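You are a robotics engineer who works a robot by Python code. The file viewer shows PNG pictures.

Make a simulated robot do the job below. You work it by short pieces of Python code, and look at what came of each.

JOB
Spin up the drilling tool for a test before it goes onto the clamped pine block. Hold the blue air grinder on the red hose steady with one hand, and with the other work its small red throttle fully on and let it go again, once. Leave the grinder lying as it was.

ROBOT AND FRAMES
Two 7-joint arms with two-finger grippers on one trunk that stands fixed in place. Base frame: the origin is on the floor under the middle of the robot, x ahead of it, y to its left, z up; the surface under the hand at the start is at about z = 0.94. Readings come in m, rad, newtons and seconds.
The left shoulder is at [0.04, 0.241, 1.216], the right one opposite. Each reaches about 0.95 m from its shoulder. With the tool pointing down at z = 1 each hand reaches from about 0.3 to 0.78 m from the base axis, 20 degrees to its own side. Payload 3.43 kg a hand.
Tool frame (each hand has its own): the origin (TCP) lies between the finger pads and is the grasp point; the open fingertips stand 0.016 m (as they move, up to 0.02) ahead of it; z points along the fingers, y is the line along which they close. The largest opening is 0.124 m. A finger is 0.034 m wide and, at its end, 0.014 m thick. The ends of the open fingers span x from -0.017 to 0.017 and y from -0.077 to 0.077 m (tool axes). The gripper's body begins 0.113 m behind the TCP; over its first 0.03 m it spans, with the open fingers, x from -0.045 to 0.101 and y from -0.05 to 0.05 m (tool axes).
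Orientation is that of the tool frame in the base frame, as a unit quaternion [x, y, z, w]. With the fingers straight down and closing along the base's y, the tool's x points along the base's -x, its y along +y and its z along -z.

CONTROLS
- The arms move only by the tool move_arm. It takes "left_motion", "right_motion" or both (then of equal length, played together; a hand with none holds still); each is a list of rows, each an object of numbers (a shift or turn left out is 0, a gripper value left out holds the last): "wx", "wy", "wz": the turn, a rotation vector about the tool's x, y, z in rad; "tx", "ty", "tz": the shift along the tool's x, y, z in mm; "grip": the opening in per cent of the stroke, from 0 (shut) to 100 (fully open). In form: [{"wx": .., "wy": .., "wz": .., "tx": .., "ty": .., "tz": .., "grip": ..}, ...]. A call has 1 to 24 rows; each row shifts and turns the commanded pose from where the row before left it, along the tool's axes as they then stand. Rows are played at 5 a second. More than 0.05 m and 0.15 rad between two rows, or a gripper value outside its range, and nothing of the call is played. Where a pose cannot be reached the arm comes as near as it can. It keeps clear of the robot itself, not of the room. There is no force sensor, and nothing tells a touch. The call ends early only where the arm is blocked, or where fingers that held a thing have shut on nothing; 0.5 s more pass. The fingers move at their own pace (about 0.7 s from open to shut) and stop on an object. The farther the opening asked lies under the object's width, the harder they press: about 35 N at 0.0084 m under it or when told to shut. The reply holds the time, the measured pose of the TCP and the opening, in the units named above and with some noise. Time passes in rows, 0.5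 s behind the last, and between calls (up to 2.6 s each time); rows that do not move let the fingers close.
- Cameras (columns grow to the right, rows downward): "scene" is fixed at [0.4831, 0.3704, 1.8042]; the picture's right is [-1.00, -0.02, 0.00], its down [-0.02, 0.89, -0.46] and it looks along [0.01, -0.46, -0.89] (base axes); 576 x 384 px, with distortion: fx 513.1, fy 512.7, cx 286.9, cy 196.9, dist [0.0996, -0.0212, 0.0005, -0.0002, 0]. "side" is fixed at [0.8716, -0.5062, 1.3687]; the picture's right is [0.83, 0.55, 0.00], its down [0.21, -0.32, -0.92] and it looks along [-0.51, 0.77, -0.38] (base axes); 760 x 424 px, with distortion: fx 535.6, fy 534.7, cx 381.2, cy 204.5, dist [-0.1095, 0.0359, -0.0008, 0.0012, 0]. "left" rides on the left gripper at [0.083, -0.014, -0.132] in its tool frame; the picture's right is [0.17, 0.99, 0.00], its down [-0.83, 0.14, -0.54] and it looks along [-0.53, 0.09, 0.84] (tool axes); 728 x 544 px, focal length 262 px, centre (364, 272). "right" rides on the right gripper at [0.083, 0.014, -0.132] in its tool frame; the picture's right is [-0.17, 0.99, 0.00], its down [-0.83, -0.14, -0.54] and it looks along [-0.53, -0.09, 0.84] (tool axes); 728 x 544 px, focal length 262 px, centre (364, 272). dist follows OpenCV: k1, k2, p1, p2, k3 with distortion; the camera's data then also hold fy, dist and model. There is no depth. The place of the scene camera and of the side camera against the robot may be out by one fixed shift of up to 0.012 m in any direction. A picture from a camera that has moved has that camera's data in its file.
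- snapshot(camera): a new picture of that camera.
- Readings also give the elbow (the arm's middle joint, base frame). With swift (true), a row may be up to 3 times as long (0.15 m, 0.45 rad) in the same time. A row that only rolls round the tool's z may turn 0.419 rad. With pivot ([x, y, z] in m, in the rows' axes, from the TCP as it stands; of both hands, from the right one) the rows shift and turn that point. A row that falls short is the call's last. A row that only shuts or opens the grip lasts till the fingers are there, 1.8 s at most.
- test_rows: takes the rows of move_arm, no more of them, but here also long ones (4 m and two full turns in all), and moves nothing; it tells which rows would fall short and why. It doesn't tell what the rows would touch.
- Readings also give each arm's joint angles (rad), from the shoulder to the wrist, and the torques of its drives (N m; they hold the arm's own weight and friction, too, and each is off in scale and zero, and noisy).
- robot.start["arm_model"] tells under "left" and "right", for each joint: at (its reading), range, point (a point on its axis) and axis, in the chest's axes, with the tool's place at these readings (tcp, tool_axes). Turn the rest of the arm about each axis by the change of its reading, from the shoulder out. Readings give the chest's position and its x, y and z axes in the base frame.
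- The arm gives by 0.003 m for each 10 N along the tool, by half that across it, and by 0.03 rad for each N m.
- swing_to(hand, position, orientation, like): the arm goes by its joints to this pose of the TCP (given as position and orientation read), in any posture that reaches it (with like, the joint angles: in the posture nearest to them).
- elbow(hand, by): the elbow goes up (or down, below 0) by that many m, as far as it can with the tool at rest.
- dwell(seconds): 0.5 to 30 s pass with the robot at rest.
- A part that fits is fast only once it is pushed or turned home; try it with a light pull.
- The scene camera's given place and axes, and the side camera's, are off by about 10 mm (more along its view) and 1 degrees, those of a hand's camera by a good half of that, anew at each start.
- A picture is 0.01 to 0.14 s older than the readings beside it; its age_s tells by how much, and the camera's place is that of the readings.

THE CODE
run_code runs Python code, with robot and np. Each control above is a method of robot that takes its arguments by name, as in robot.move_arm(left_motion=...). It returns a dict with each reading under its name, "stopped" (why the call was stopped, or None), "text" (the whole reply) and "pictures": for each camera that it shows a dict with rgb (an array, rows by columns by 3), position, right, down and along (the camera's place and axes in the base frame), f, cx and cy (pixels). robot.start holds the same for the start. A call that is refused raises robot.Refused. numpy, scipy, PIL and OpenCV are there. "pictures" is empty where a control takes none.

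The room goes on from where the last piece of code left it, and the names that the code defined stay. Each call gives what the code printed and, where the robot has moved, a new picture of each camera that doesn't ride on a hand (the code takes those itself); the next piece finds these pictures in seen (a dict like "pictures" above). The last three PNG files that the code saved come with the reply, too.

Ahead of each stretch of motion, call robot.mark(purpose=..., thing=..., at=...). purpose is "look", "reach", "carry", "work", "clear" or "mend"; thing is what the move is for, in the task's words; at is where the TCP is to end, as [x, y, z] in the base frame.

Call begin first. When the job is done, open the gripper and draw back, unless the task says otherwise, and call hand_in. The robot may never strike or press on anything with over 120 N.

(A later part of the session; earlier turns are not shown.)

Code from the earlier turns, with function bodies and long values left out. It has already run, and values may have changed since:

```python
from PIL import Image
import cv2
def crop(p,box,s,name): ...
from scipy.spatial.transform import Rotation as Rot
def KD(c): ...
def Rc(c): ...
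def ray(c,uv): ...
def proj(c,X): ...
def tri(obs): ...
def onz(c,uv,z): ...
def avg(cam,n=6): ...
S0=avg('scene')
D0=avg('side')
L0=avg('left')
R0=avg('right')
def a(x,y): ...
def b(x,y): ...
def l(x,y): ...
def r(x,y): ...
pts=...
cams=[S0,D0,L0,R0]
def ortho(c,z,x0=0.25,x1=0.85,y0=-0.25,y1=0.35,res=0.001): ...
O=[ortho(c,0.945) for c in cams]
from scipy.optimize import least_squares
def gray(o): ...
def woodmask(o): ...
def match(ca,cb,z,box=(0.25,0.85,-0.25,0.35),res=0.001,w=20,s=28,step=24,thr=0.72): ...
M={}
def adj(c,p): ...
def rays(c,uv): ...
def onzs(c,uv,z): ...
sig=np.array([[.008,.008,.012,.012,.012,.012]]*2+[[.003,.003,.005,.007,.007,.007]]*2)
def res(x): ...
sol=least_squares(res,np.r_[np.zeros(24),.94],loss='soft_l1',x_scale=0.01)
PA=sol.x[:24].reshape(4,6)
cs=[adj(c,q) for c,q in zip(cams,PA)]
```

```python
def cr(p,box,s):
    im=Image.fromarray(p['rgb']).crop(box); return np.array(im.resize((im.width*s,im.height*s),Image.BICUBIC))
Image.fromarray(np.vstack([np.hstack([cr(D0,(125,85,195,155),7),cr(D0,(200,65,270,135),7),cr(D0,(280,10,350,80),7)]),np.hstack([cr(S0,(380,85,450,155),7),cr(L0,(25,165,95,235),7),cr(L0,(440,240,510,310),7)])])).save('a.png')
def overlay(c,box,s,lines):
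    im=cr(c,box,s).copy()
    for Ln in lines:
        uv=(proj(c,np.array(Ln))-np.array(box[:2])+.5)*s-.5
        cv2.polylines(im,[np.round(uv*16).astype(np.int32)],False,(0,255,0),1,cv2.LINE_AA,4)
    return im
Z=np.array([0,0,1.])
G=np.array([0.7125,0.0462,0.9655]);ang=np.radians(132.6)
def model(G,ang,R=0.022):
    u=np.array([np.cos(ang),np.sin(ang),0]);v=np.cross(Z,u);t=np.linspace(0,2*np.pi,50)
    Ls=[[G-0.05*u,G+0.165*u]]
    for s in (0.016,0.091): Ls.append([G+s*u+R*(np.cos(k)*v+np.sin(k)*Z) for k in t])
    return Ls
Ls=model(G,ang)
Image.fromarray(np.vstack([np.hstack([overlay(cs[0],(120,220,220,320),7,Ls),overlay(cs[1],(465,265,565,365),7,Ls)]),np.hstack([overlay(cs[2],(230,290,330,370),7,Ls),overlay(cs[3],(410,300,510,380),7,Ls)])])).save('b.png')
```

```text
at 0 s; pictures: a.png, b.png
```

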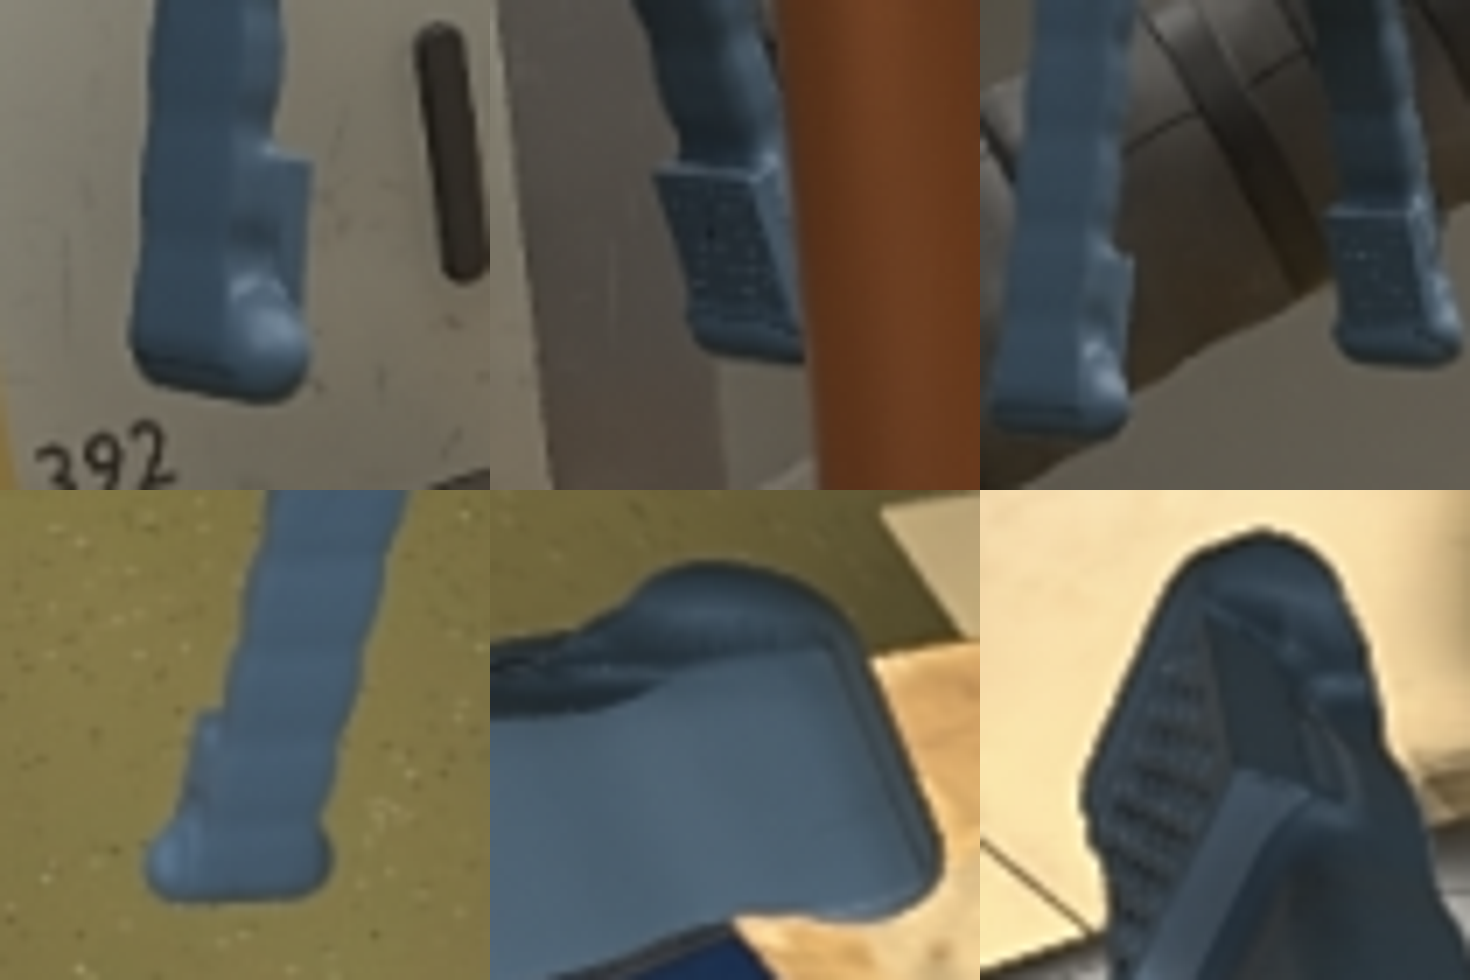

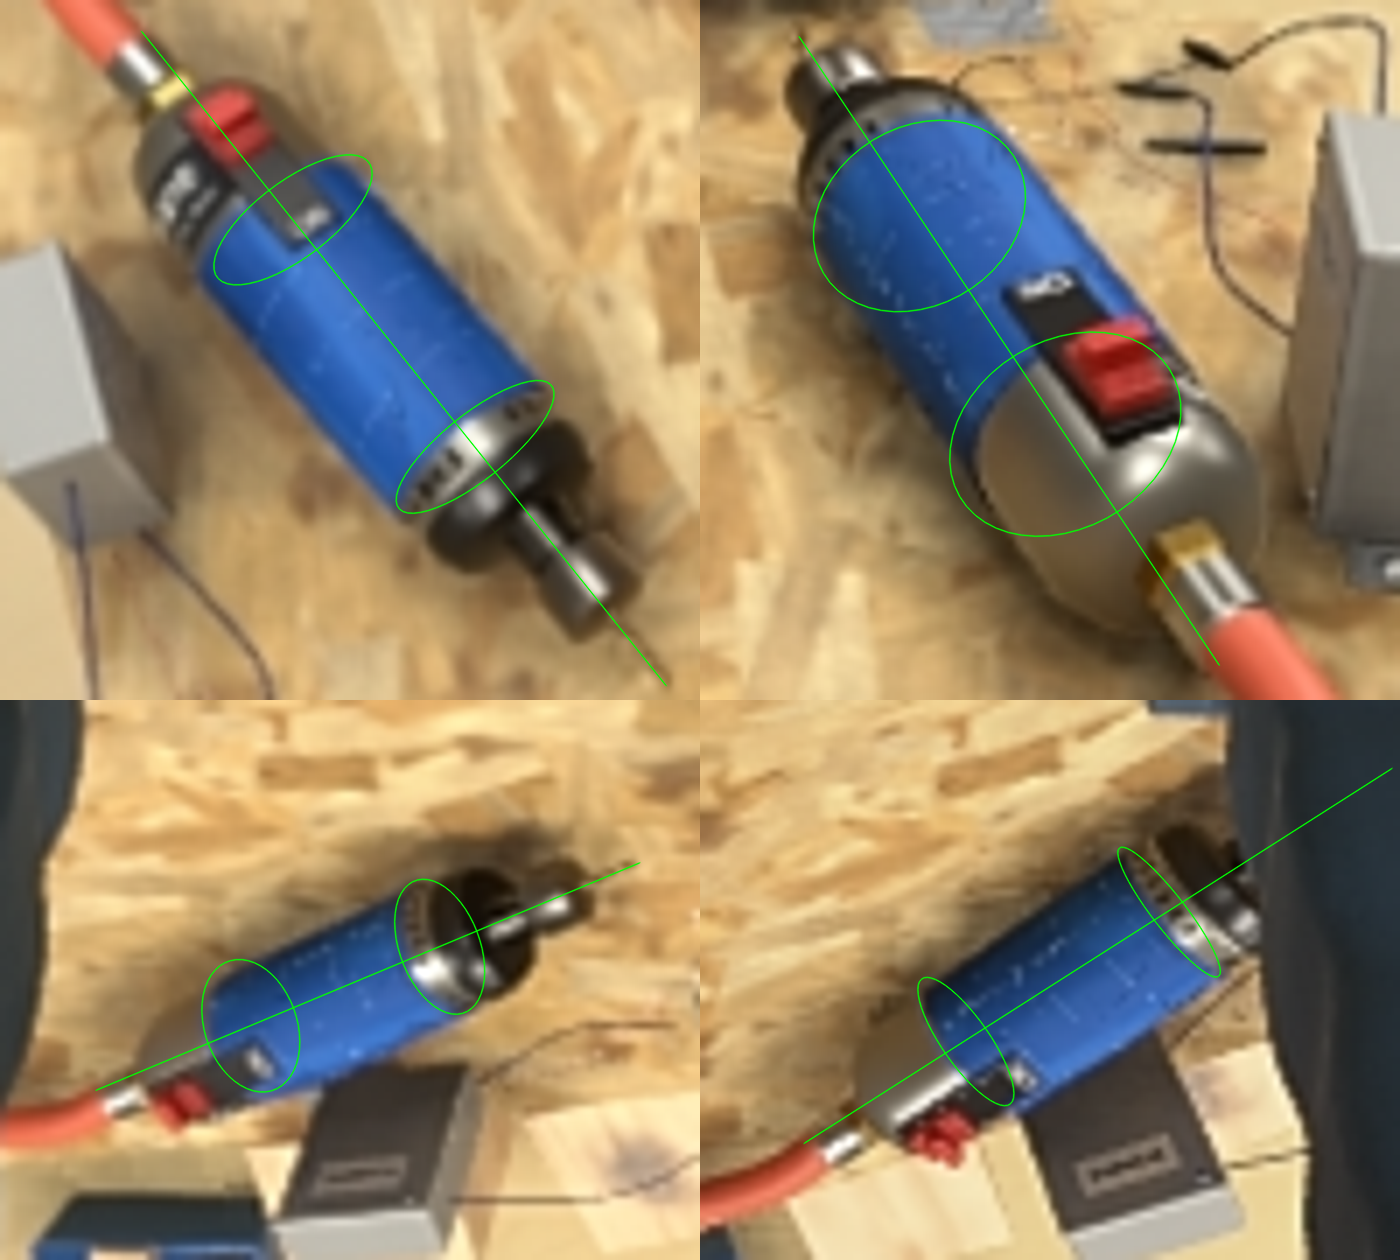

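```python
G=np.array([0.715,0.0485,0.9662]);ang=np.radians(133.6)
u=np.array([np.cos(ang),np.sin(ang),0]);v=np.cross(Z,u)
def Rleft(t):
    t=np.radians(t);z=-Z*np.cos(t)-u*np.sin(t);x=u*np.cos(t)-Z*np.sin(t);return np.array([x,np.cross(z,x),z]).T
def Rright(lat,back):
    lat,back=np.radians([lat,back]);up=Z*np.cos(lat)+v*np.sin(lat);x=v*np.cos(lat)-Z*np.sin(lat)
    z=-(up*np.cos(back)-u*np.sin(back));return np.array([x,np.cross(z,x),z]).T
def pose(rd,h): return np.array(rd[h+'_position']),Rot.from_quat(rd[h+'_orientation']).as_matrix()
cmd={h:pose(robot.start,h) for h in('left','right')}
def torows(p0,R0_,way):
    rows=[]
    for p,R,g in way:
        t=R0_.T@(p-p0)*1000;w=Rot.from_matrix(R0_.T@R).as_rotvec()
        row=dict(zip(['wx','wy','wz','tx','ty','tz'],map(float,np.r_[w,t])))
        if g is not None: row['grip']=float(g)
        rows.append(row);p0,R0_=p,R
    return rows
from math import comb
def bez(ctrl,Ra,Rb,n,g0=None,g1=None,rot=(0,1)):
    k=len(ctrl)-1;ts=np.linspace(0,1,400);C=sum(comb(k,i)*((1-ts)**(k-i)*ts**i)[:,None]*np.array(c) for i,c in enumerate(ctrl))
    s=np.r_[0,np.cumsum(np.linalg.norm(np.diff(C,axis=0),axis=1))];s/=s[-1];w=Rot.from_matrix(Ra.T@Rb).as_rotvec();way=[]
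    for i in range(1,n+1):
        t=i/n;e=.35*t+.65*(3*t*t-2*t**3);p=np.array([np.interp(e,s,C[:,j]) for j in range(3)])
        er=np.clip((e-rot[0])/(rot[1]-rot[0]),0,1)
        way.append((p,Ra@Rot.from_rotvec(w*er).as_matrix(),None if g1 is None else g0+(g1-g0)*min(1,t*1.3)))
    return way
AM=robot.start['arm_model'];CH=np.array([0,0,1.216])
def fk(h,q):
    m=AM[h];R=np.eye(3);t=np.zeros(3);ps=[]
    for i in range(7):
        p=np.array(m['point'][i]);ps.append(R@p+t+CH);Ri=Rot.from_rotvec(np.array(m['axis'][i])*(q[i]-m['at'][i])).as_matrix()
        t=R@(p-Ri@p)+t;R=R@Ri
    return R@np.array(m['tcp'])+t+CH,R@np.array(m['tool_axes']).T,np.array(ps)
def ik(h,p,R,q0):
    lo,hi=np.array(AM[h]['range']).T
    def f(q):
        a_,b_,_=fk(h,q);return np.r_[a_-p,.3*Rot.from_matrix(R.T@b_).as_rotvec(),.002*(q-q0)]
    s=least_squares(f,q0,bounds=(lo,hi));return s.x,np.linalg.norm(s.fun[:6])
RL=Rleft(13);pL=G+0.066*u+Z*0.005
hovL=pL-RL[:,2]*0.085
wayL=bez([cmd['left'][0],hovL-RL[:,2]*0.16,hovL],cmd['left'][1],RL,14,100,60)
print(robot.test_rows(left_motion=torows(*cmd['left'],wayL+[(pL,RL,None)]))['text'])
q=np.array(AM['left']['at'])
for p,R_,_ in wayL+[(pL,RL,None)]: q,e=ik('left',p,R_,q)
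print(q,e,fk('left',q)[2][3:])
for lat,back in [(15,10),(20,10),(20,15),(22,18),(25,15),(25,20),(30,20)]:
    RR=Rright(lat,back);pR=np.array([0.7118,0.0445,1.0])-0.014*u-RR@np.array([0.008,0.007,0.013])
    hov=pR-RR[:,2]*.05
    way=bez([cmd['right'][0],hov-RR[:,2]*0.12,hov],cmd['right'][1],RR,14,100,0)+[(pR,RR,None),(pR+.028*u,RR,None)]
    q=np.array(AM['right']['at']);el=[]
    for p,R_,_ in way: q,e=ik('right',p,R_,q);el.append(q[3])
    print(lat,back,pR,q,round(e,4),np.round(el[-3:],2),RR[:,1]@u)
    print(robot.test_rows(left_motion=torows(*cmd['left'],wayL+[(pL,RL,None)]*2),right_motion=torows(*cmd['right'],way))['text'])
```

```text
left hand would fall short: row 7, 8, 9, 10, 11, 12, 13, 14, 15 (row 7: joint 7 at its end (1 is at the shoulder); short by 0.02 m and 0.052 rad; another posture of the arm reaches the last pose)
[ 2.0065  0.3403 -2.3089  1.5641 -1.5711  0.8823 -3.002 ] 0.06138191792091285 [[0.3688 0.3417 1.3459]
 [0.4502 0.2783 1.3049]
 [0.5664 0.1211 1.1911]
 [0.5834 0.1137 1.1393]]
15 10 [0.7312 0.031  1.0133] [ 1.8465  0.1645 -2.0023  1.2751 -1.571   1.0325 -3.002 ] 0.0902 [1.32 1.27 1.28] 0.9848077530122081
left hand would fall short: row 7, 8, 9, 10, 11, 12, 13, 14, 15, 16 (row 7: joint 7 at its end (1 is at the shoulder); short by 0.02 m and 0.052 rad; another posture of the arm reaches the last pose)
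right hand would fall short: row 7, 8, 9, 10, 11, 12, 13, 14, 15, 16 (row 7: joint 7 at its end (1 is at the shoulder); short by 0.025 m and 0.035 rad; another posture of the arm reaches the last pose)
20 10 [0.7303 0.0302 1.0136] [ 1.84    0.1945 -1.9985  1.3003 -1.571   0.9589 -3.002 ] 0.0769 [1.36 1.29 1.3 ] 0.9848077530122081
left hand would fall short: row 7, 8, 9, 10, 11, 12, 13, 14, 15, 16 (row 7: joint 7 at its end (1 is at the shoulder); short by 0.02 m and 0.052 rad; another posture of the arm reaches the last pose)
right hand would fall short: row 8, 9, 10, 11, 12, 13, 14, 15, 16 (row 8: joint 7 at its end (1 is at the shoulder); short by 0.045 m and 0.087 rad; another posture of the arm reaches the last pose)
20 15 [0.7312 0.0297 1.0128] [ 1.8038  0.2338 -1.9464  1.3225 -1.571   0.9515 -3.002 ] 0.0917 [1.37 1.31 1.32] 0.9659258262890683
left hand would fall short: row 7, 8, 9, 10, 11, 12, 13, 14, 15, 16 (row 7: joint 7 at its end (1 is at the shoulder); short by 0.02 m and 0.052 rad; another posture of the arm reaches the last pose)
right hand would fall short: row 7, 8, 9, 10, 11, 12, 13, 14, 15, 16 (row 7: joint 7 at its end (1 is at the shoulder); short by 0.022 m and 0.035 rad; another posture of the arm reaches the last pose)
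22 18 [0.7314 0.0291 1.0125] [ 1.778   0.2671 -1.9147  1.3461 -1.571   0.9166 -3.002 ] 0.0964 [1.39 1.34 1.35] 0.9510565162951536
left hand would fall short: row 7, 8, 9, 10, 11, 12, 13, 14, 15, 16 (row 7: joint 7 at its end (1 is at the shoulder); short by 0.02 m and 0.052 rad; another posture of the arm reaches the last pose)
right hand would fall short: row 7, 8, 9, 10, 11, 12, 13, 14, 15, 16 (row 7: joint 7 at its end (1 is at the shoulder); short by 0.021 m and 0.052 rad; another posture of the arm reaches the last pose)
25 15 [0.7304 0.0289 1.0131] [ 1.7959  0.2639 -1.9463  1.3504 -1.5709  0.8706 -3.002 ] 0.0803 [1.41 1.34 1.35] 0.9659258262890682
left hand would fall short: row 7, 8, 9, 10, 11, 12, 13, 14, 15, 16 (row 7: joint 7 at its end (1 is at the shoulder); short by 0.02 m and 0.052 rad; another posture of the arm reaches the last pose)
right hand would fall short: row 8, 9, 10, 11, 12, 13, 14, 15, 16 (row 8: joint 7 at its end (1 is at the shoulder); short by 0.045 m and 0.087 rad; another posture of the arm reaches the last pose)
25 20 [0.7313 0.0285 1.0123] [ 1.7578  0.2978 -1.8954  1.3717 -1.571   0.8649 -3.002 ] 0.0966 [1.42 1.36 1.37] 0.9396926207859083
left hand would fall short: row 7, 8, 9, 10, 11, 12, 13, 14, 15, 16 (row 7: joint 7 at its end (1 is at the shoulder); short by 0.02 m and 0.052 rad; another posture of the arm reaches the last pose)
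right hand would fall short: row 7, 8, 9, 10, 11, 12, 13, 14, 15, 16 (row 7: joint 7 at its end (1 is at the shoulder); short by 0.02 m and 0.035 rad; another posture of the arm reaches the last pose)
30 20 [0.7305 0.0278 1.0125] [ 1.7492  0.3266 -1.9001  1.4007 -1.571   0.7773 -3.002 ] 0.0871 [1.46 1.39 1.4 ] 0.9396926207859084
left hand would fall short: row 7, 8, 9, 10, 11, 12, 13, 14, 15, 16 (row 7: joint 7 at its end (1 is at the shoulder); short by 0.02 m and 0.052 rad; another posture of the arm reaches the last pose)
right hand would fall short: row 8, 9, 10, 11, 12, 13, 14, 15, 16 (row 8: joint 7 at its end (1 is at the shoulder); short by 0.045 m and 0.105 rad; another posture of the arm reaches the last pose)
at 0 s; pictures: scene, side
```

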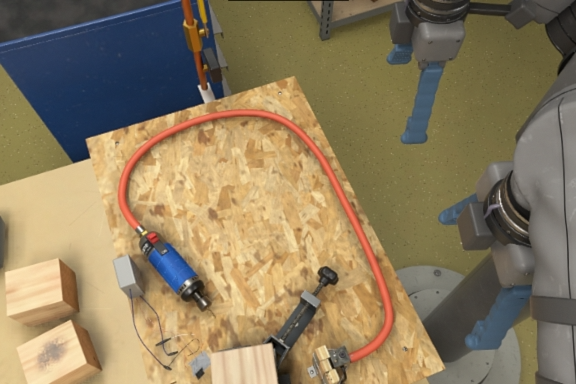

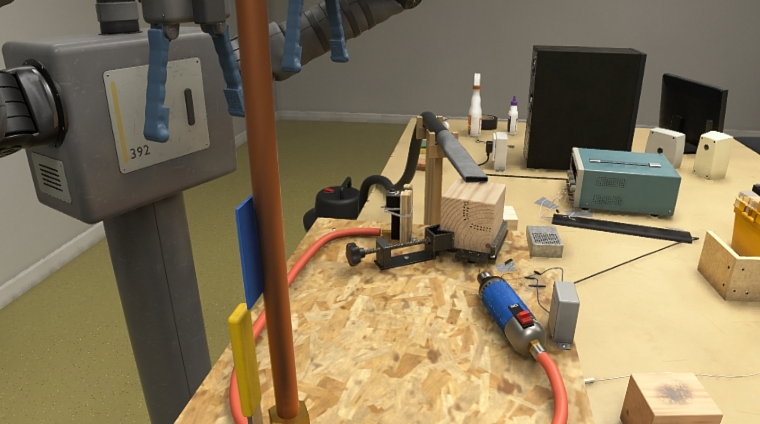

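```python
rng=np.random.default_rng(0)
FL=np.diag([-1.,-1,1])
def sols(h,p,R,n=40):
    q0=np.array(AM[h]['at']);out=[]
    for _ in range(n):
        q=np.r_[q0[0]-.3,q0[1]-.3,q0[2],1.0,rng.uniform(-2.8,2.8,3)]
        q,e=ik(h,p,R,q)
        if e<1e-3: out.append(q)
    out.sort(key=lambda q:np.linalg.norm(q-q0));keep=[]
    for q in out:
        if all(np.abs(q-k).max()>.7 for k in keep): keep.append(q)
    for q in keep[:6]: print('   ',q.round(2),'d',np.linalg.norm(q-q0).round(2),'elbow',fk(h,q)[2][3].round(2))
    return keep
print('L');sols('left',pL,RL);print('Lflip');sols('left',pL,Rleft(28)@FL)
RR=Rright(22,15);pR=np.array([0.731,0.0295,1.013])
print('R');sols('right',pR,RR);print('Rflip');sols('right',pR,RR@FL)
for s in (90,-90):
    R_=RR@Rot.from_euler('z',s,degrees=True).as_matrix();print('R',s,R_[:,0]@u);sols('right',pR,R_)
```

```text
L
    [ 1.18  0.3  -0.88  1.27 -2.86  2.15  2.32] d 5.11 elbow [0.38 0.32 1.1 ]
    [ 1.58  0.42 -1.6   1.27 -2.03  1.57  2.71] d 5.37 elbow [0.39 0.36 1.22]
    [ 0.95 -0.27  0.08  1.27  1.82  2.8   1.2 ] d 5.57 elbow [0.35 0.15 1.04]
    [ 1.97  0.26 -2.34  1.27 -1.2   1.05  2.73] d 5.6 elbow [0.38 0.32 1.34]
    [ 1.85  0.35 -2.09  1.27  2.3  -1.22  0.31] d 6.26 elbow [0.38 0.34 1.3 ]
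    [ 1.42  0.41 -1.33  1.27  1.93 -1.78  0.57] d 6.47 elbow [0.39 0.36 1.17]
Lflip
    [ 1.36  0.58 -1.32  1.5  -2.21  1.42 -0.33] d 2.62 elbow [0.36 0.42 1.15]
    [ 1.99  0.43 -2.33  1.5  -1.26  0.67 -0.19] d 3.2 elbow [0.36 0.37 1.33]
    [ 0.81 -0.18  0.03  1.5   2.33  2.51 -1.63] d 4.69 elbow [0.32 0.18 0.99]
    [ 1.69  0.58 -1.84  1.5   1.91 -1.04 -2.75] d 5.17 elbow [0.36 0.42 1.25]
    [ 1.17  0.51 -1.03  1.5   1.67 -1.65 -2.62] d 5.47 elbow [0.35 0.4  1.1 ]
R
    [ 1.5  -0.   -1.19  0.54 -2.09  1.68  2.32] d 5.09 elbow [ 0.41 -0.21  1.2 ]
    [ 1.76 -0.04 -2.23  0.54 -0.89  1.37  2.29] d 5.28 elbow [ 0.4  -0.2   1.26]
    [ 1.33 -0.28  0.11  0.54  0.94 -2.07  0.16] d 6.27 elbow [ 0.39 -0.14  1.16]
    [ 1.43 -0.04 -0.89  0.54  1.82 -1.8   0.23] d 6.39 elbow [ 0.4  -0.2   1.18]
    [ 1.61  0.02 -1.62  0.54  2.43 -1.53  0.11] d 6.54 elbow [ 0.41 -0.22  1.23]
    [ 1.33 -0.24 -0.05  0.54  2.86  2.05  1.96] d 6.81 elbow [ 0.39 -0.15  1.16]
Rflip
    [ 1.5  -0.   -1.21  0.54 -2.07  1.67 -0.82] d 2.45 elbow [ 0.41 -0.21  1.2 ]
    [ 1.69  0.   -1.93  0.54 -1.24  1.43 -0.8 ] d 2.67 elbow [ 0.41 -0.21  1.25]
    [ 1.82 -0.1  -2.57  0.54 -0.49  1.33 -0.94] d 3.12 elbow [ 0.4  -0.19  1.28]
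    [ 1.33 -0.24 -0.02  0.54  2.83  2.05 -1.19] d 5.33 elbow [ 0.39 -0.15  1.16]
    [ 1.33 -0.2  -0.16  0.54  1.2  -2.03 -2.93] d 5.77 elbow [ 0.39 -0.16  1.16]
    [ 1.57  0.02 -1.47  0.54  2.3  -1.58 -3.  ] d 6.0 elbow [ 0.41 -0.22  1.22]
R 90 0.9659258262890684
    [ 1.51  0.   -1.24  0.54 -2.04  1.66 -2.39] d 1.85 elbow [ 0.41 -0.21  1.2 ]
    [ 1.67  0.01 -1.87  0.54 -1.3   1.45 -2.37] d 2.08 elbow [ 0.41 -0.21  1.24]
    [ 1.82 -0.1  -2.57  0.54 -0.49  1.33 -2.51] d 2.75 elbow [ 0.4  -0.19  1.28]
    [ 1.33 -0.24 -0.05  0.54  2.86  2.05 -2.75] d 5.22 elbow [ 0.39 -0.15  1.16]
    [ 1.35 -0.34  0.39  0.54  0.67 -2.08  1.67] d 6.99 elbow [ 0.39 -0.13  1.17]
    [ 1.39 -0.08 -0.7   0.54  1.67 -1.87  1.81] d 7.18 elbow [ 0.4  -0.19  1.18]
R -90 -0.9659258262890684
    [ 1.46 -0.02 -1.02  0.54 -2.29  1.75  0.71] d 3.66 elbow [ 0.41 -0.21  1.19]
    [ 1.61  0.02 -1.64  0.54 -1.57  1.52  0.78] d 3.75 elbow [ 0.41 -0.22  1.23]
    [ 1.77 -0.05 -2.3   0.54 -0.8   1.35  0.7 ] d 3.98 elbow [ 0.4  -0.2   1.27]
    [ 1.34 -0.3   0.19  0.54  2.6   2.08  0.31] d 5.73 elbow [ 0.39 -0.14  1.16]
    [ 1.33 -0.27  0.1   0.54  0.96 -2.07 -1.4 ] d 5.81 elbow [ 0.39 -0.15  1.16]
    [ 1.39 -0.08 -0.68  0.54  1.65 -1.87 -1.33] d 5.89 elbow [ 0.4  -0.19  1.18]
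at 0 s; pictures: none, as the robot has not moved
```

```python
RL=Rleft(32)@FL;pL=G+0.070*u+Z*0.0062
hovL=pL+Z*0.075
wayL=bez([cmd['left'][0],hovL+Z*0.2,hovL],cmd['left'][1],RL,22,100,62)
rows=torows(*cmd['left'],wayL);print(max(np.linalg.norm([r_['wx'],r_['wy'],r_['wz']]) for r_ in rows),max(np.linalg.norm([r_['tx'],r_['ty'],r_['tz']]) for r_ in rows))
print(robot.test_rows(left_motion=torows(*cmd['left'],wayL+[(pL,RL,None)]))['text'])
wl=bez([cmd['left'][0],hovL+Z*0.2,hovL],cmd['left'][1],RL,8,100,62)+[(pL,RL,36)]*12
for lat,back in [(18,10),(20,14),(22,15),(25,18),(30,20)]:
    RR=Rright(lat,back);pR=np.array([0.7118,0.0445,1.0])-0.014*u-RR@np.array([0.008,0.007,0.013]);RR=RR@FL
    hov=pR-RR[:,2]*.05
    way=bez([cmd['right'][0],hov-RR[:,2]*0.12,hov],cmd['right'][1],RR,12,100,0)+[(pR+.01*k*u,RR,None) for k in range(8)]
    print(lat,back,robot.test_rows(left_motion=torows(*cmd['left'],wl),right_motion=torows(*cmd['right'],way))['text'])
```

```text
0.13707409889646258 29.395526203742318
every row is in reach
18 10 every row is in reach
20 14 every row is in reach
22 15 every row is in reach
25 18 every row is in reach
30 20 every row is in reach
at 0 s; pictures: scene, side
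```

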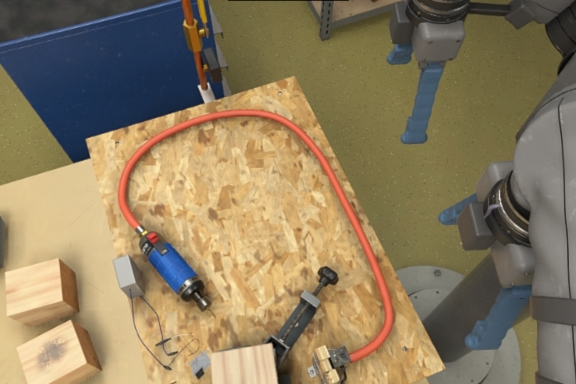

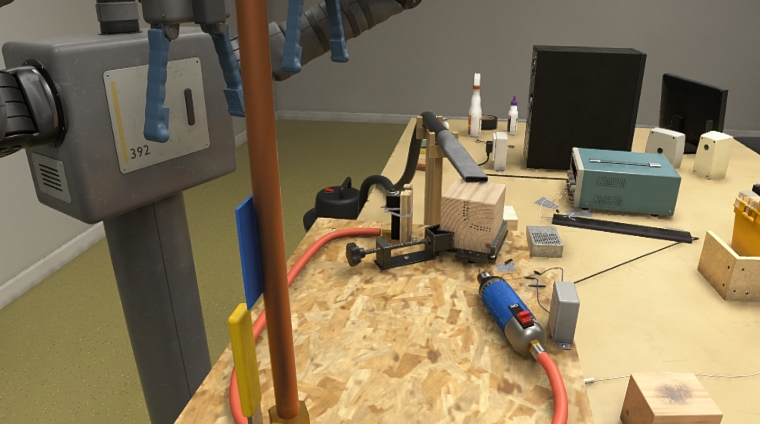

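```python
def go(h,way):
    rd=robot.move_arm(**{h+'_motion':torows(*cmd[h],way)})
    cmd[h]=(way[-1][0],way[-1][1]);p,R=pose(rd,h)
    print(rd['text']);print('stopped',rd['stopped'],'err mm',((p-cmd[h][0])*1000).round(1),'rot',Rot.from_matrix(cmd[h][1].T@R).as_rotvec().round(4))
    return rd
hovL=pL+Z*0.065+u*0.012
wayL=bez([cmd['left'][0],hovL+Z*0.19+u*0.03,hovL],cmd['left'][1],RL,21,100,62)
robot.mark(purpose='reach',thing='blue air grinder',at=pL.tolist())
rd=go('left',wayL)
L1=avg('left');crop(L1,(0,0,728,544),2,'a.png')
```

```text
clock: 4.8
left_position: [0.6572, 0.107, 1.0382]
left_orientation: [0.884, -0.379, 0.25, 0.108]
left_opening: 0.077
left_joint angles: [1.278, 0.6, -1.047, 1.602, -2.353, 1.641, -0.41]
left_joint torques: [21.7, 0.76, 6.7, 1.99, -0.27, -0.67, 0.06]
left_elbow: [0.3483, 0.4263, 1.1398]
right_position: [0.3275, -0.0944, 1.2172]
right_orientation: [-0.042, 0.999, 0.001, -0.001]
right_opening: 0.1239
right_joint angles: [1.97, 0.557, -1.218, 2.089, -1.85, 2.354, -2.421]
right_joint torques: [16.62, -0.87, 7.73, -4.99, -0.15, -0.17, 0.09]
right_elbow: [0.3381, -0.4091, 1.3536]
left joints allow a turn about the tool's z of: [2.793, -3.665]
chest position: [0.0002, -0.0002, 1.2162]
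chest axes: [[1.0, 0.0, 0.0], [0.0, 1.0, 0.0], [0.0, 0.0, 1.0]]
stopped None err mm [-1.3 -0.9  0.8] rot [-0.0016 -0.0067 -0.0002]
at 5 s; pictures: scene, side, a.png
```

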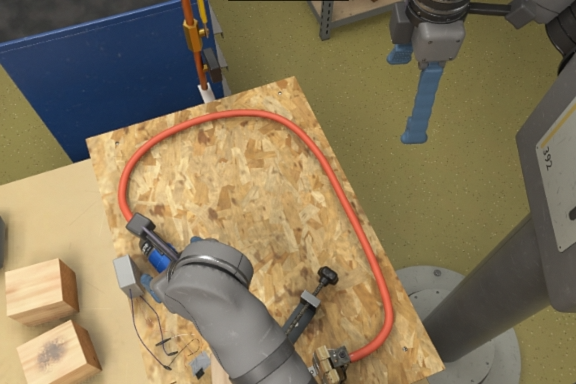

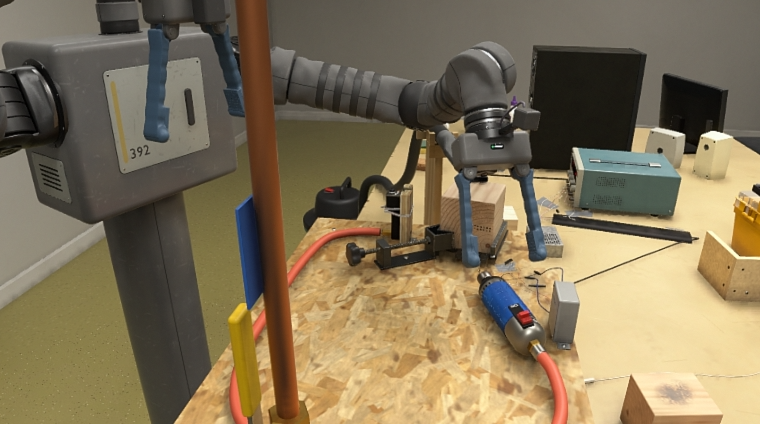

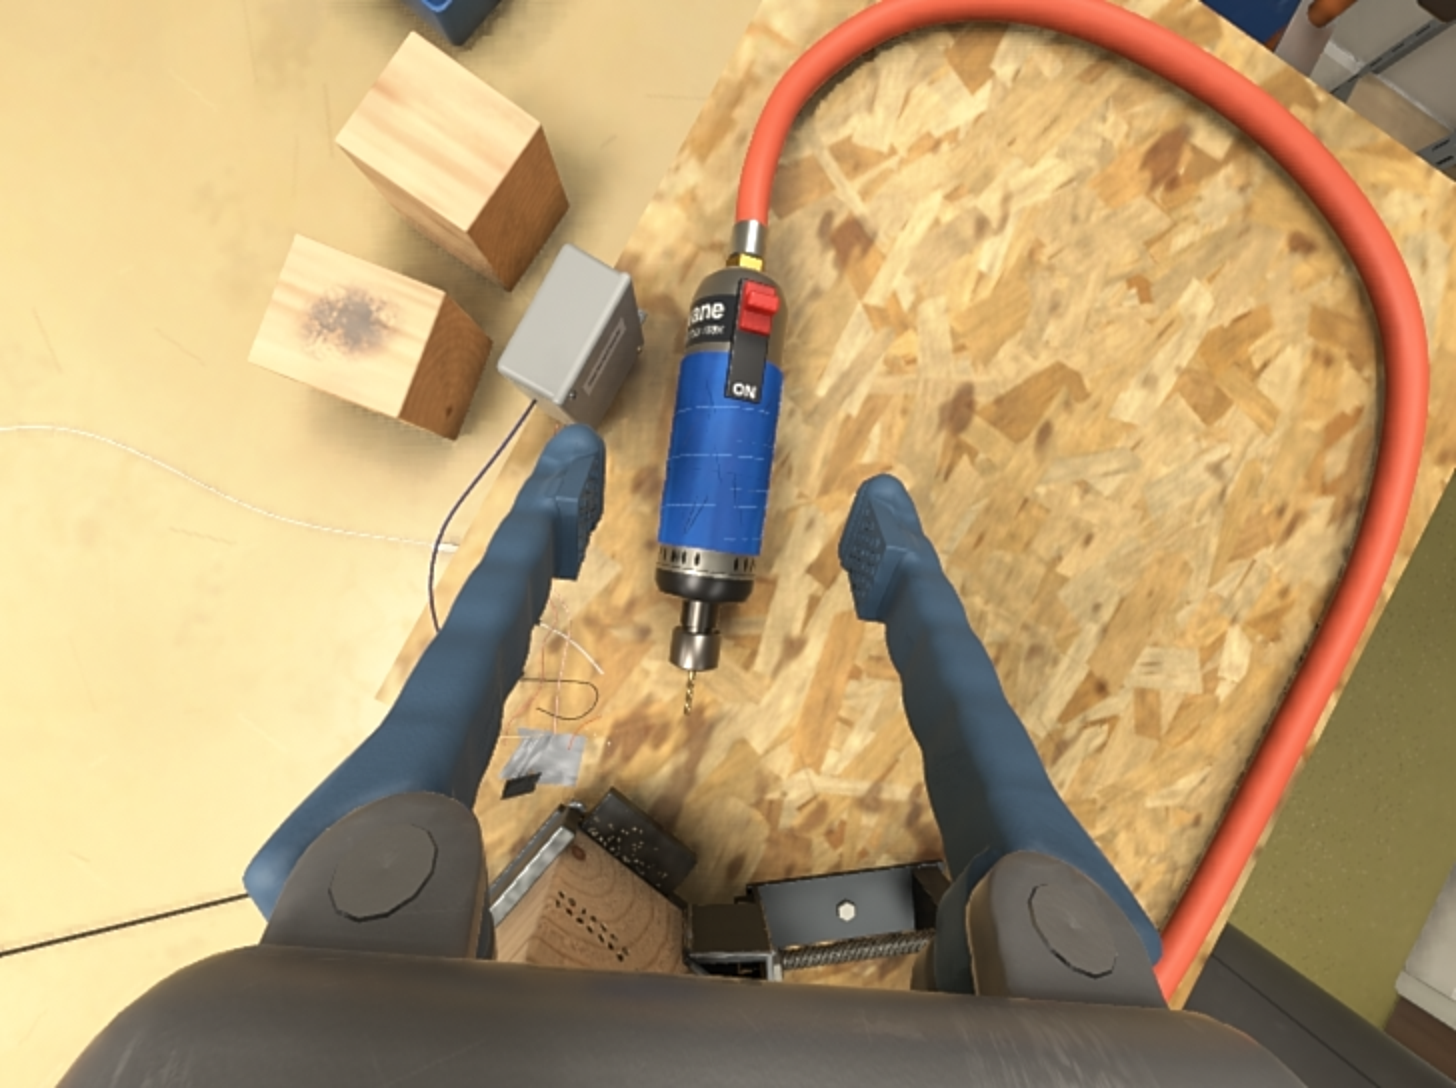

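```python
D1=avg('side');S1=avg('scene');rd1=rd
L1a=adj(L1,PA[2])
print('stand',tri([(cs[1],(864/2,266/2)),(cs[2],(1140/2,543/2))]), 'valve top',tri([(cs[1],(815/2,372/2)),(cs[2],(775/2,543/2))]))
print(fk('left',np.array(rd['left_joint angles']))[2][3:])
Image.fromarray(overlay(L1a,(300,95,430,365),5,model(G,ang,.0225))).save('a.png')
crop(L1,(340,125,420,205),12,'b.png')
crop(D1,(400,30,600,290),5,'c.png')
```

```text
stand (array([0.3381, 0.5015, 1.0659]), [0.0006, 0.0006]) valve top (array([0.4235, 0.2543, 1.0372]), [0.0, 0.0])
[[0.3485 0.4258 1.1393]
 [0.4364 0.3648 1.169 ]
 [0.5694 0.1993 1.247 ]
 [0.5892 0.1783 1.2002]]
at 5 s; pictures: a.png, b.png, c.png
```

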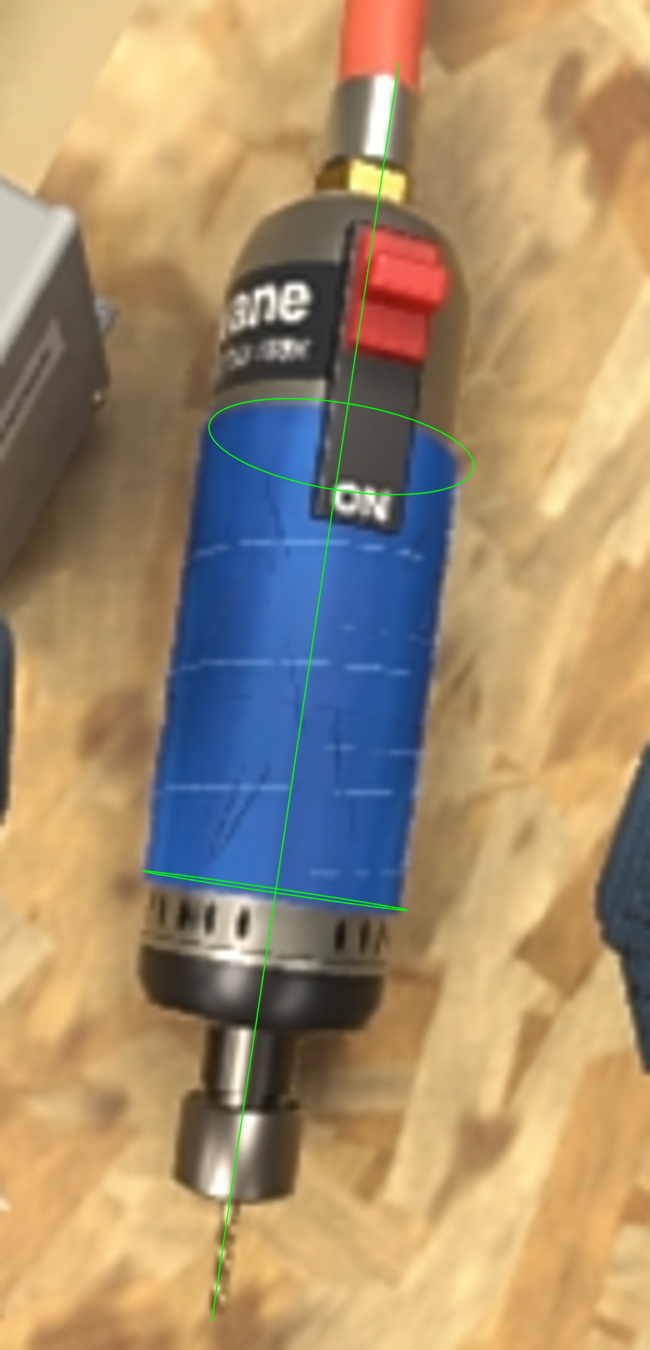

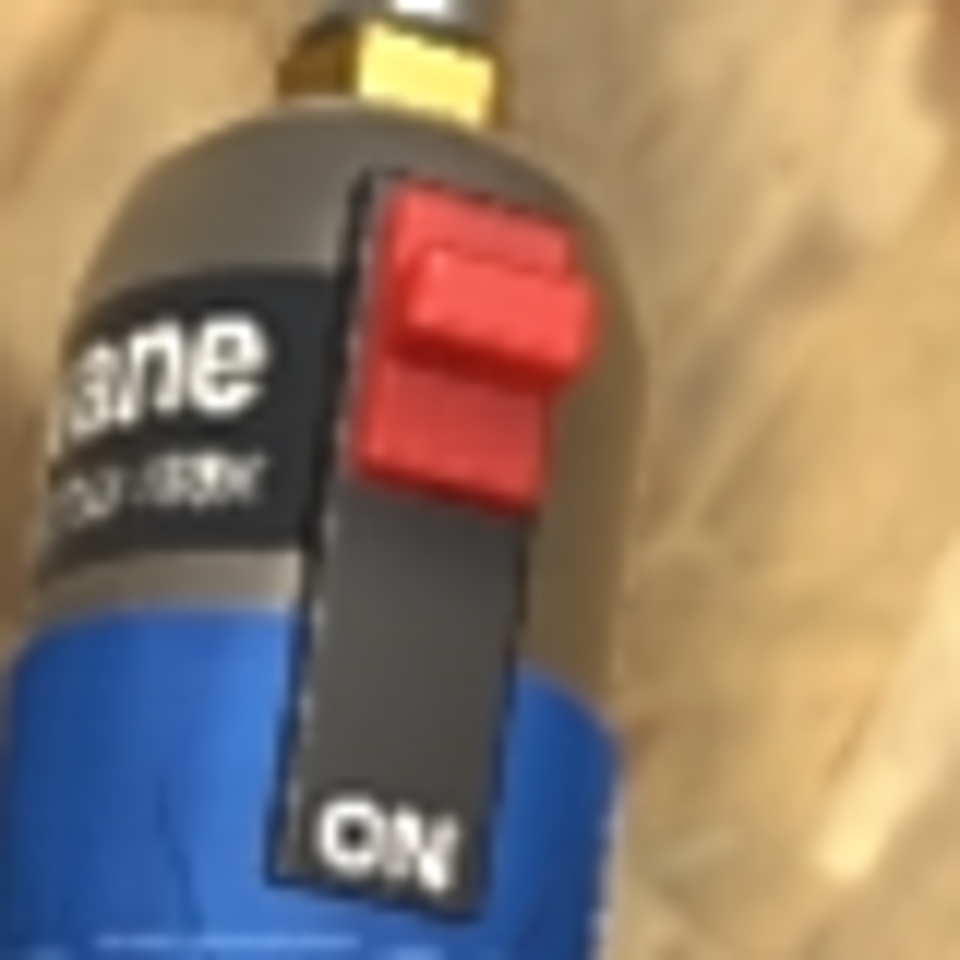

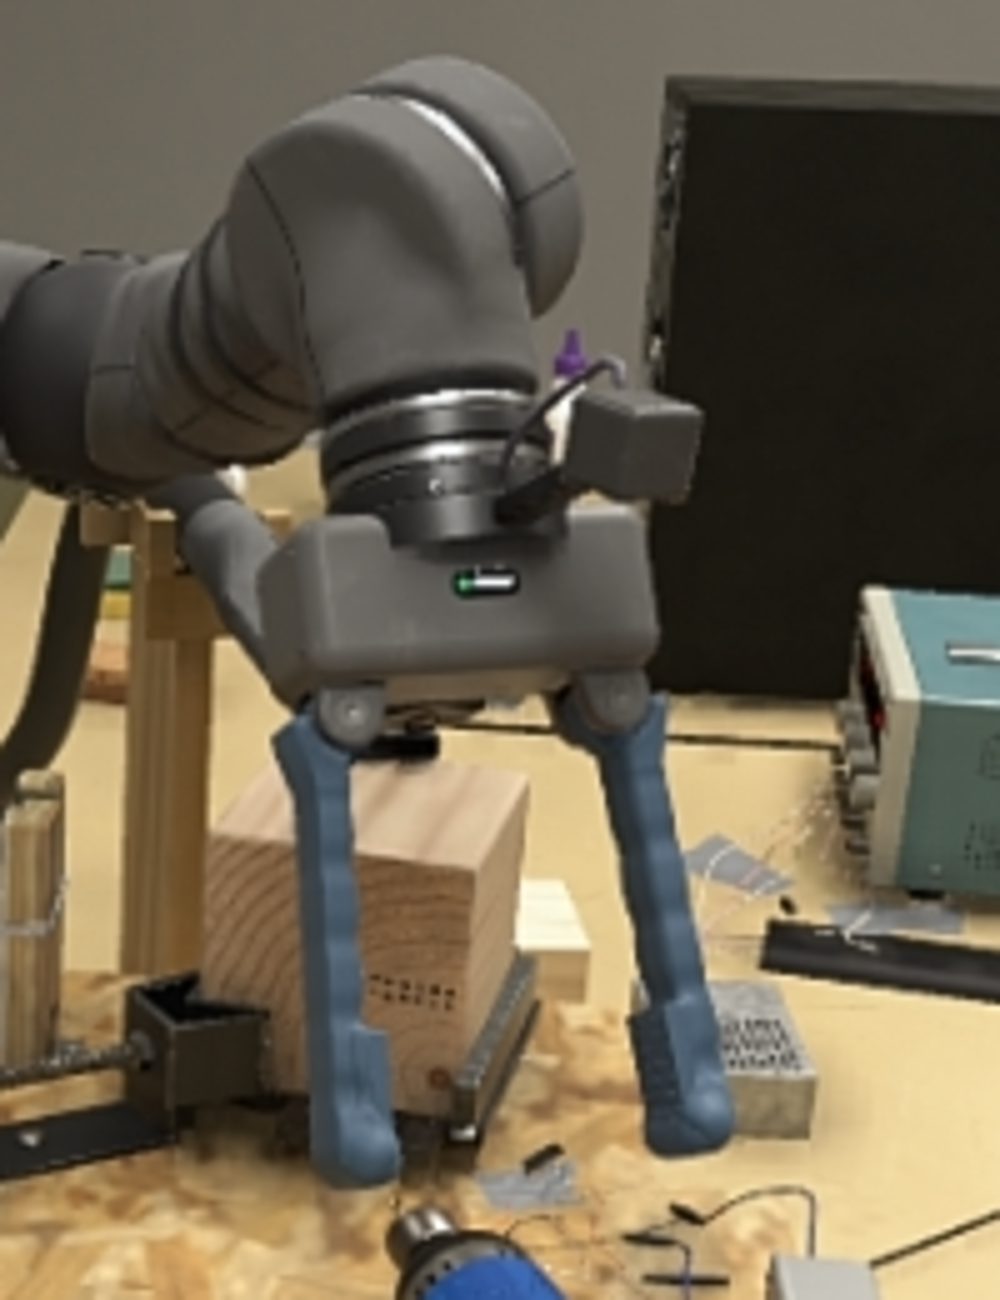

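```python
views=[(S0,0),(D0,1),(L0,2),(R0,3),(L1,2)]
cs5=cs+[L1a]
for i in range(4):
    M[i,4]=match(cs[i],L1a,0.944,s=10);print(i,len(M[i,4]))
def l1(x,y): return (340+(x+.5)/12-.5,125+(y+.5)/12-.5)
def h2(x,y): return ((x+.5)/2-.5,(y+.5)/2-.5)
PT={n:dict(enumerate(q)) for n,q in pts.items()}
PT['ON'][4]=l1(388,845);PT['ridge'][4]=l1(505,305)
PT['tip']={0:a(808,825),1:b(135,135),2:l(803,268),4:h2(687,715)}
def d1(x,y): return (400+(x+.5)/5-.5,30+(y+.5)/5-.5)
# fingertip ball centres: (view, hand pose, opening, side, pixel)
TL1=pose(rd1,'left');TR0=pose(robot.start,'right');TL0=pose(robot.start,'left')
FT=[(4,TL1,.077,1,-1,h2(578,449)),(4,TL1,.077,1,1,h2(885,499)),(1,TL1,.077,1,1,d1(365,1150)),(1,TL1,.077,1,-1,d1(703,1112)),
    (1,TR0,.124,-1,-1,(125+268/7-.5,85+358/7-.5)),(0,TR0,.124,-1,1,(380+182/7-.5,85+(866-490)/7-.5)),(0,TR0,.124,1,1,(380+294/7-.5,85+(863-490)/7-.5))]
def ball(op,sx,sy,f): return np.array([sx*(.010+f[0]),sy*(op/2+.007+f[1]+(.001 if op>.1 else 0)),(.009 if op>.1 else .0125)+f[2]])
def unpack(x):
    p=x[:24].reshape(4,6);e=x[28:].reshape(-1,6);return p,x[24],x[25:28],e,[adj(adj(c,p[k]),e[i]) for i,(c,k) in enumerate(views)]
def res2(x):
    p,z,f,e,cs=unpack(x);out=[(p/sig).ravel(),[(z-.94)/.005],f/.001,(e/np.array([.0003]*3+[.001]*3)).ravel()]
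    for (i,j),m in M.items():
        if not m: continue
        m=np.array(m);out.append(((onzs(cs[i],m[:,0],z)-onzs(cs[j],m[:,1],z))[:,:2]/.001).ravel())
    for n,q in PT.items():
        ob=[(cs[k],uv) for k,uv in q.items()];X,_=tri(ob)
        for c,uv in ob: out.append((proj(c,X)[0]-uv)/.7)
    for k,T,op,sx,sy,uv in FT: out.append((proj(cs[k],T[0]+T[1]@ball(op,sx,sy,f))[0]-uv)/.8)
    return np.concatenate(out)
sol2=least_squares(res2,np.r_[sol.x,np.zeros(3+6*len(views))],loss='soft_l1',x_scale=0.01)
PA,zb,ff,ee,cs5=unpack(sol2.x);print(PA,zb,ff,ee,sol2.fun[-14:].round(1),np.sqrt(np.mean(sol2.fun**2)))
for n,q in PT.items(): print(n,*tri([(cs5[k],uv) for k,uv in q.items()]))
# silhouette of blue grip
def blueedges(c,rows):
    im=c['rgb'].astype(float);bl=im[...,2]-im[...,0];out=[]
    for y in rows:
        row=bl[y,315:405];idx=np.where(row>10)[0];i0,i1=idx[0],idx[-1]
        out.append(((315+i0-(row[i0]-10)/(row[i0]-row[i0-1]),y),(315+i1+(row[i1]-10)/(row[i1]-row[i1+1]),y)))
    return np.array(out)
E=blueedges(L1,range(190,268,3));dd=rays(cs5[4],E.reshape(-1,2));o=cs5[4]['position']
def rc(x):
    uu=np.array([np.cos(x[1]),np.sin(x[1]),0]);g=G+.07*u+x[0]*v;g[2]=zb+x[2];n=np.cross(dd,uu);n/=np.linalg.norm(n,axis=1)[:,None];return np.abs(n@(g-o))-x[2]
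s_=least_squares(rc,[0,ang,.022]);print(s_.x,np.degrees(s_.x[1]),s_.fun.std())
```

```text
0 130
1 76
2 56
3 113
[[ 0.002   0.0053  0.0117 -0.0062 -0.004  -0.012 ]
 [-0.0034  0.0083  0.0004  0.0019  0.002   0.0039]
 [ 0.0002  0.0061  0.0054  0.0025 -0.0008 -0.0039]
 [-0.0052 -0.0052 -0.0079 -0.0029  0.0002  0.0094]] 0.9384545617909806 [ 0.0015  0.001  -0.0001] [[ 0.      0.      0.     -0.     -0.     -0.0001]
 [-0.      0.      0.      0.      0.      0.    ]
 [-0.0001 -0.0001 -0.0001 -0.0001 -0.0006 -0.0008]
 [-0.     -0.     -0.     -0.0001  0.      0.0001]
 [ 0.0001  0.0001  0.0001  0.0002  0.0006  0.0006]] [ 0.3  1.   0.5  0.   0.7  0.1 -0.6  1.6 -2.3  0.5 -0.6 -0.1  0.8 -0.6] 0.4860907376276443
ON [0.694  0.0647 0.9836] [0.0001, 0.0005, 0.0005, 0.0007, 0.0001]
ridge [0.7146 0.0415 0.9931] [0.0008, 0.0004, 0.0009, 0.0001, 0.0009]
box1 [0.7684 0.0873 1.0019] [0.0016, 0.0009, 0.0018, 0.0003]
box2 [0.7468 0.0781 1.0019] [0.0001, 0.0005, 0.0009, 0.0003]
box3 [0.7275 0.1243 1.0013] [0.0005, 0.0007, 0.0015, 0.0014]
box4 [0.749  0.1331 1.0009] [0.0007, 0.001, 0.0005, 0.0002]
tip [0.602  0.1659 0.962 ] [0.0011, 0.0008, 0.0011, 0.0006]
[-0.0002  2.3425  0.0224] 134.21818607916637 0.00016651199434394273
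at 5 s; pictures: none, as the robot has not moved
```

```python
g=G+.07*u+s_.x[0]*v;g[2]=0.961
ang=s_.x[1];u=np.array([np.cos(ang),np.sin(ang),0]);v=np.cross(Z,u);G=g-.07*u
RL=Rleft(32)@FL;pL=g+Z*0.0068
robot.mark(purpose='reach',thing='blue air grinder',at=pL.tolist())
rd=robot.elbow(hand='left',by=0.14);print(rd['left_elbow'],rd['left_position'],rd['stopped'])
if rd['left_elbow'][2]>1.22:
    rd=go('left',bez([cmd['left'][0],pL-0.0005*Z],cmd['left'][1],RL,6,62,56))
    L2=avg('left');D2=avg('side');rd2=rd;crop(L2,(0,0,728,544),2,'a.png');crop(D2,(400,150,600,380),5,'b.png')
```

```text
[0.3426, 0.4416, 1.2719] [0.6576, 0.1062, 1.0374] None
clock: 8.3
left_position: [0.667, 0.0985, 0.9652]
left_orientation: [0.886, -0.375, 0.251, 0.108]
left_opening: 0.0708
left_joint angles: [1.656, 0.628, -1.813, 1.56, -1.836, 0.97, -0.106]
left_joint torques: [22.38, -0.87, 7.29, -1.68, -0.25, -0.68, 0.03]
left_elbow: [0.3532, 0.4304, 1.2348]
right_position: [0.3275, -0.0944, 1.2173]
right_orientation: [-0.042, 0.999, 0.001, 0.0]
right_opening: 0.1239
right_joint angles: [1.97, 0.555, -1.218, 2.089, -1.85, 2.354, -2.421]
right_joint torques: [16.54, -0.84, 7.81, -5.16, -0.15, -0.13, 0.09]
right_elbow: [0.3385, -0.4136, 1.3512]
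left joints allow a turn about the tool's z of: [2.793, -3.665]
chest position: [0.0002, -0.0002, 1.2162]
chest axes: [[1.0, 0.0, 0.0], [0.0, 1.0, 0.0], [0.0, 0.0, 1.0]]
stopped None err mm [ 0.2 -0.8 -2.1] rot [-0.004  -0.0051  0.0006]
at 8 s; pictures: scene, side, a.png, b.png
```

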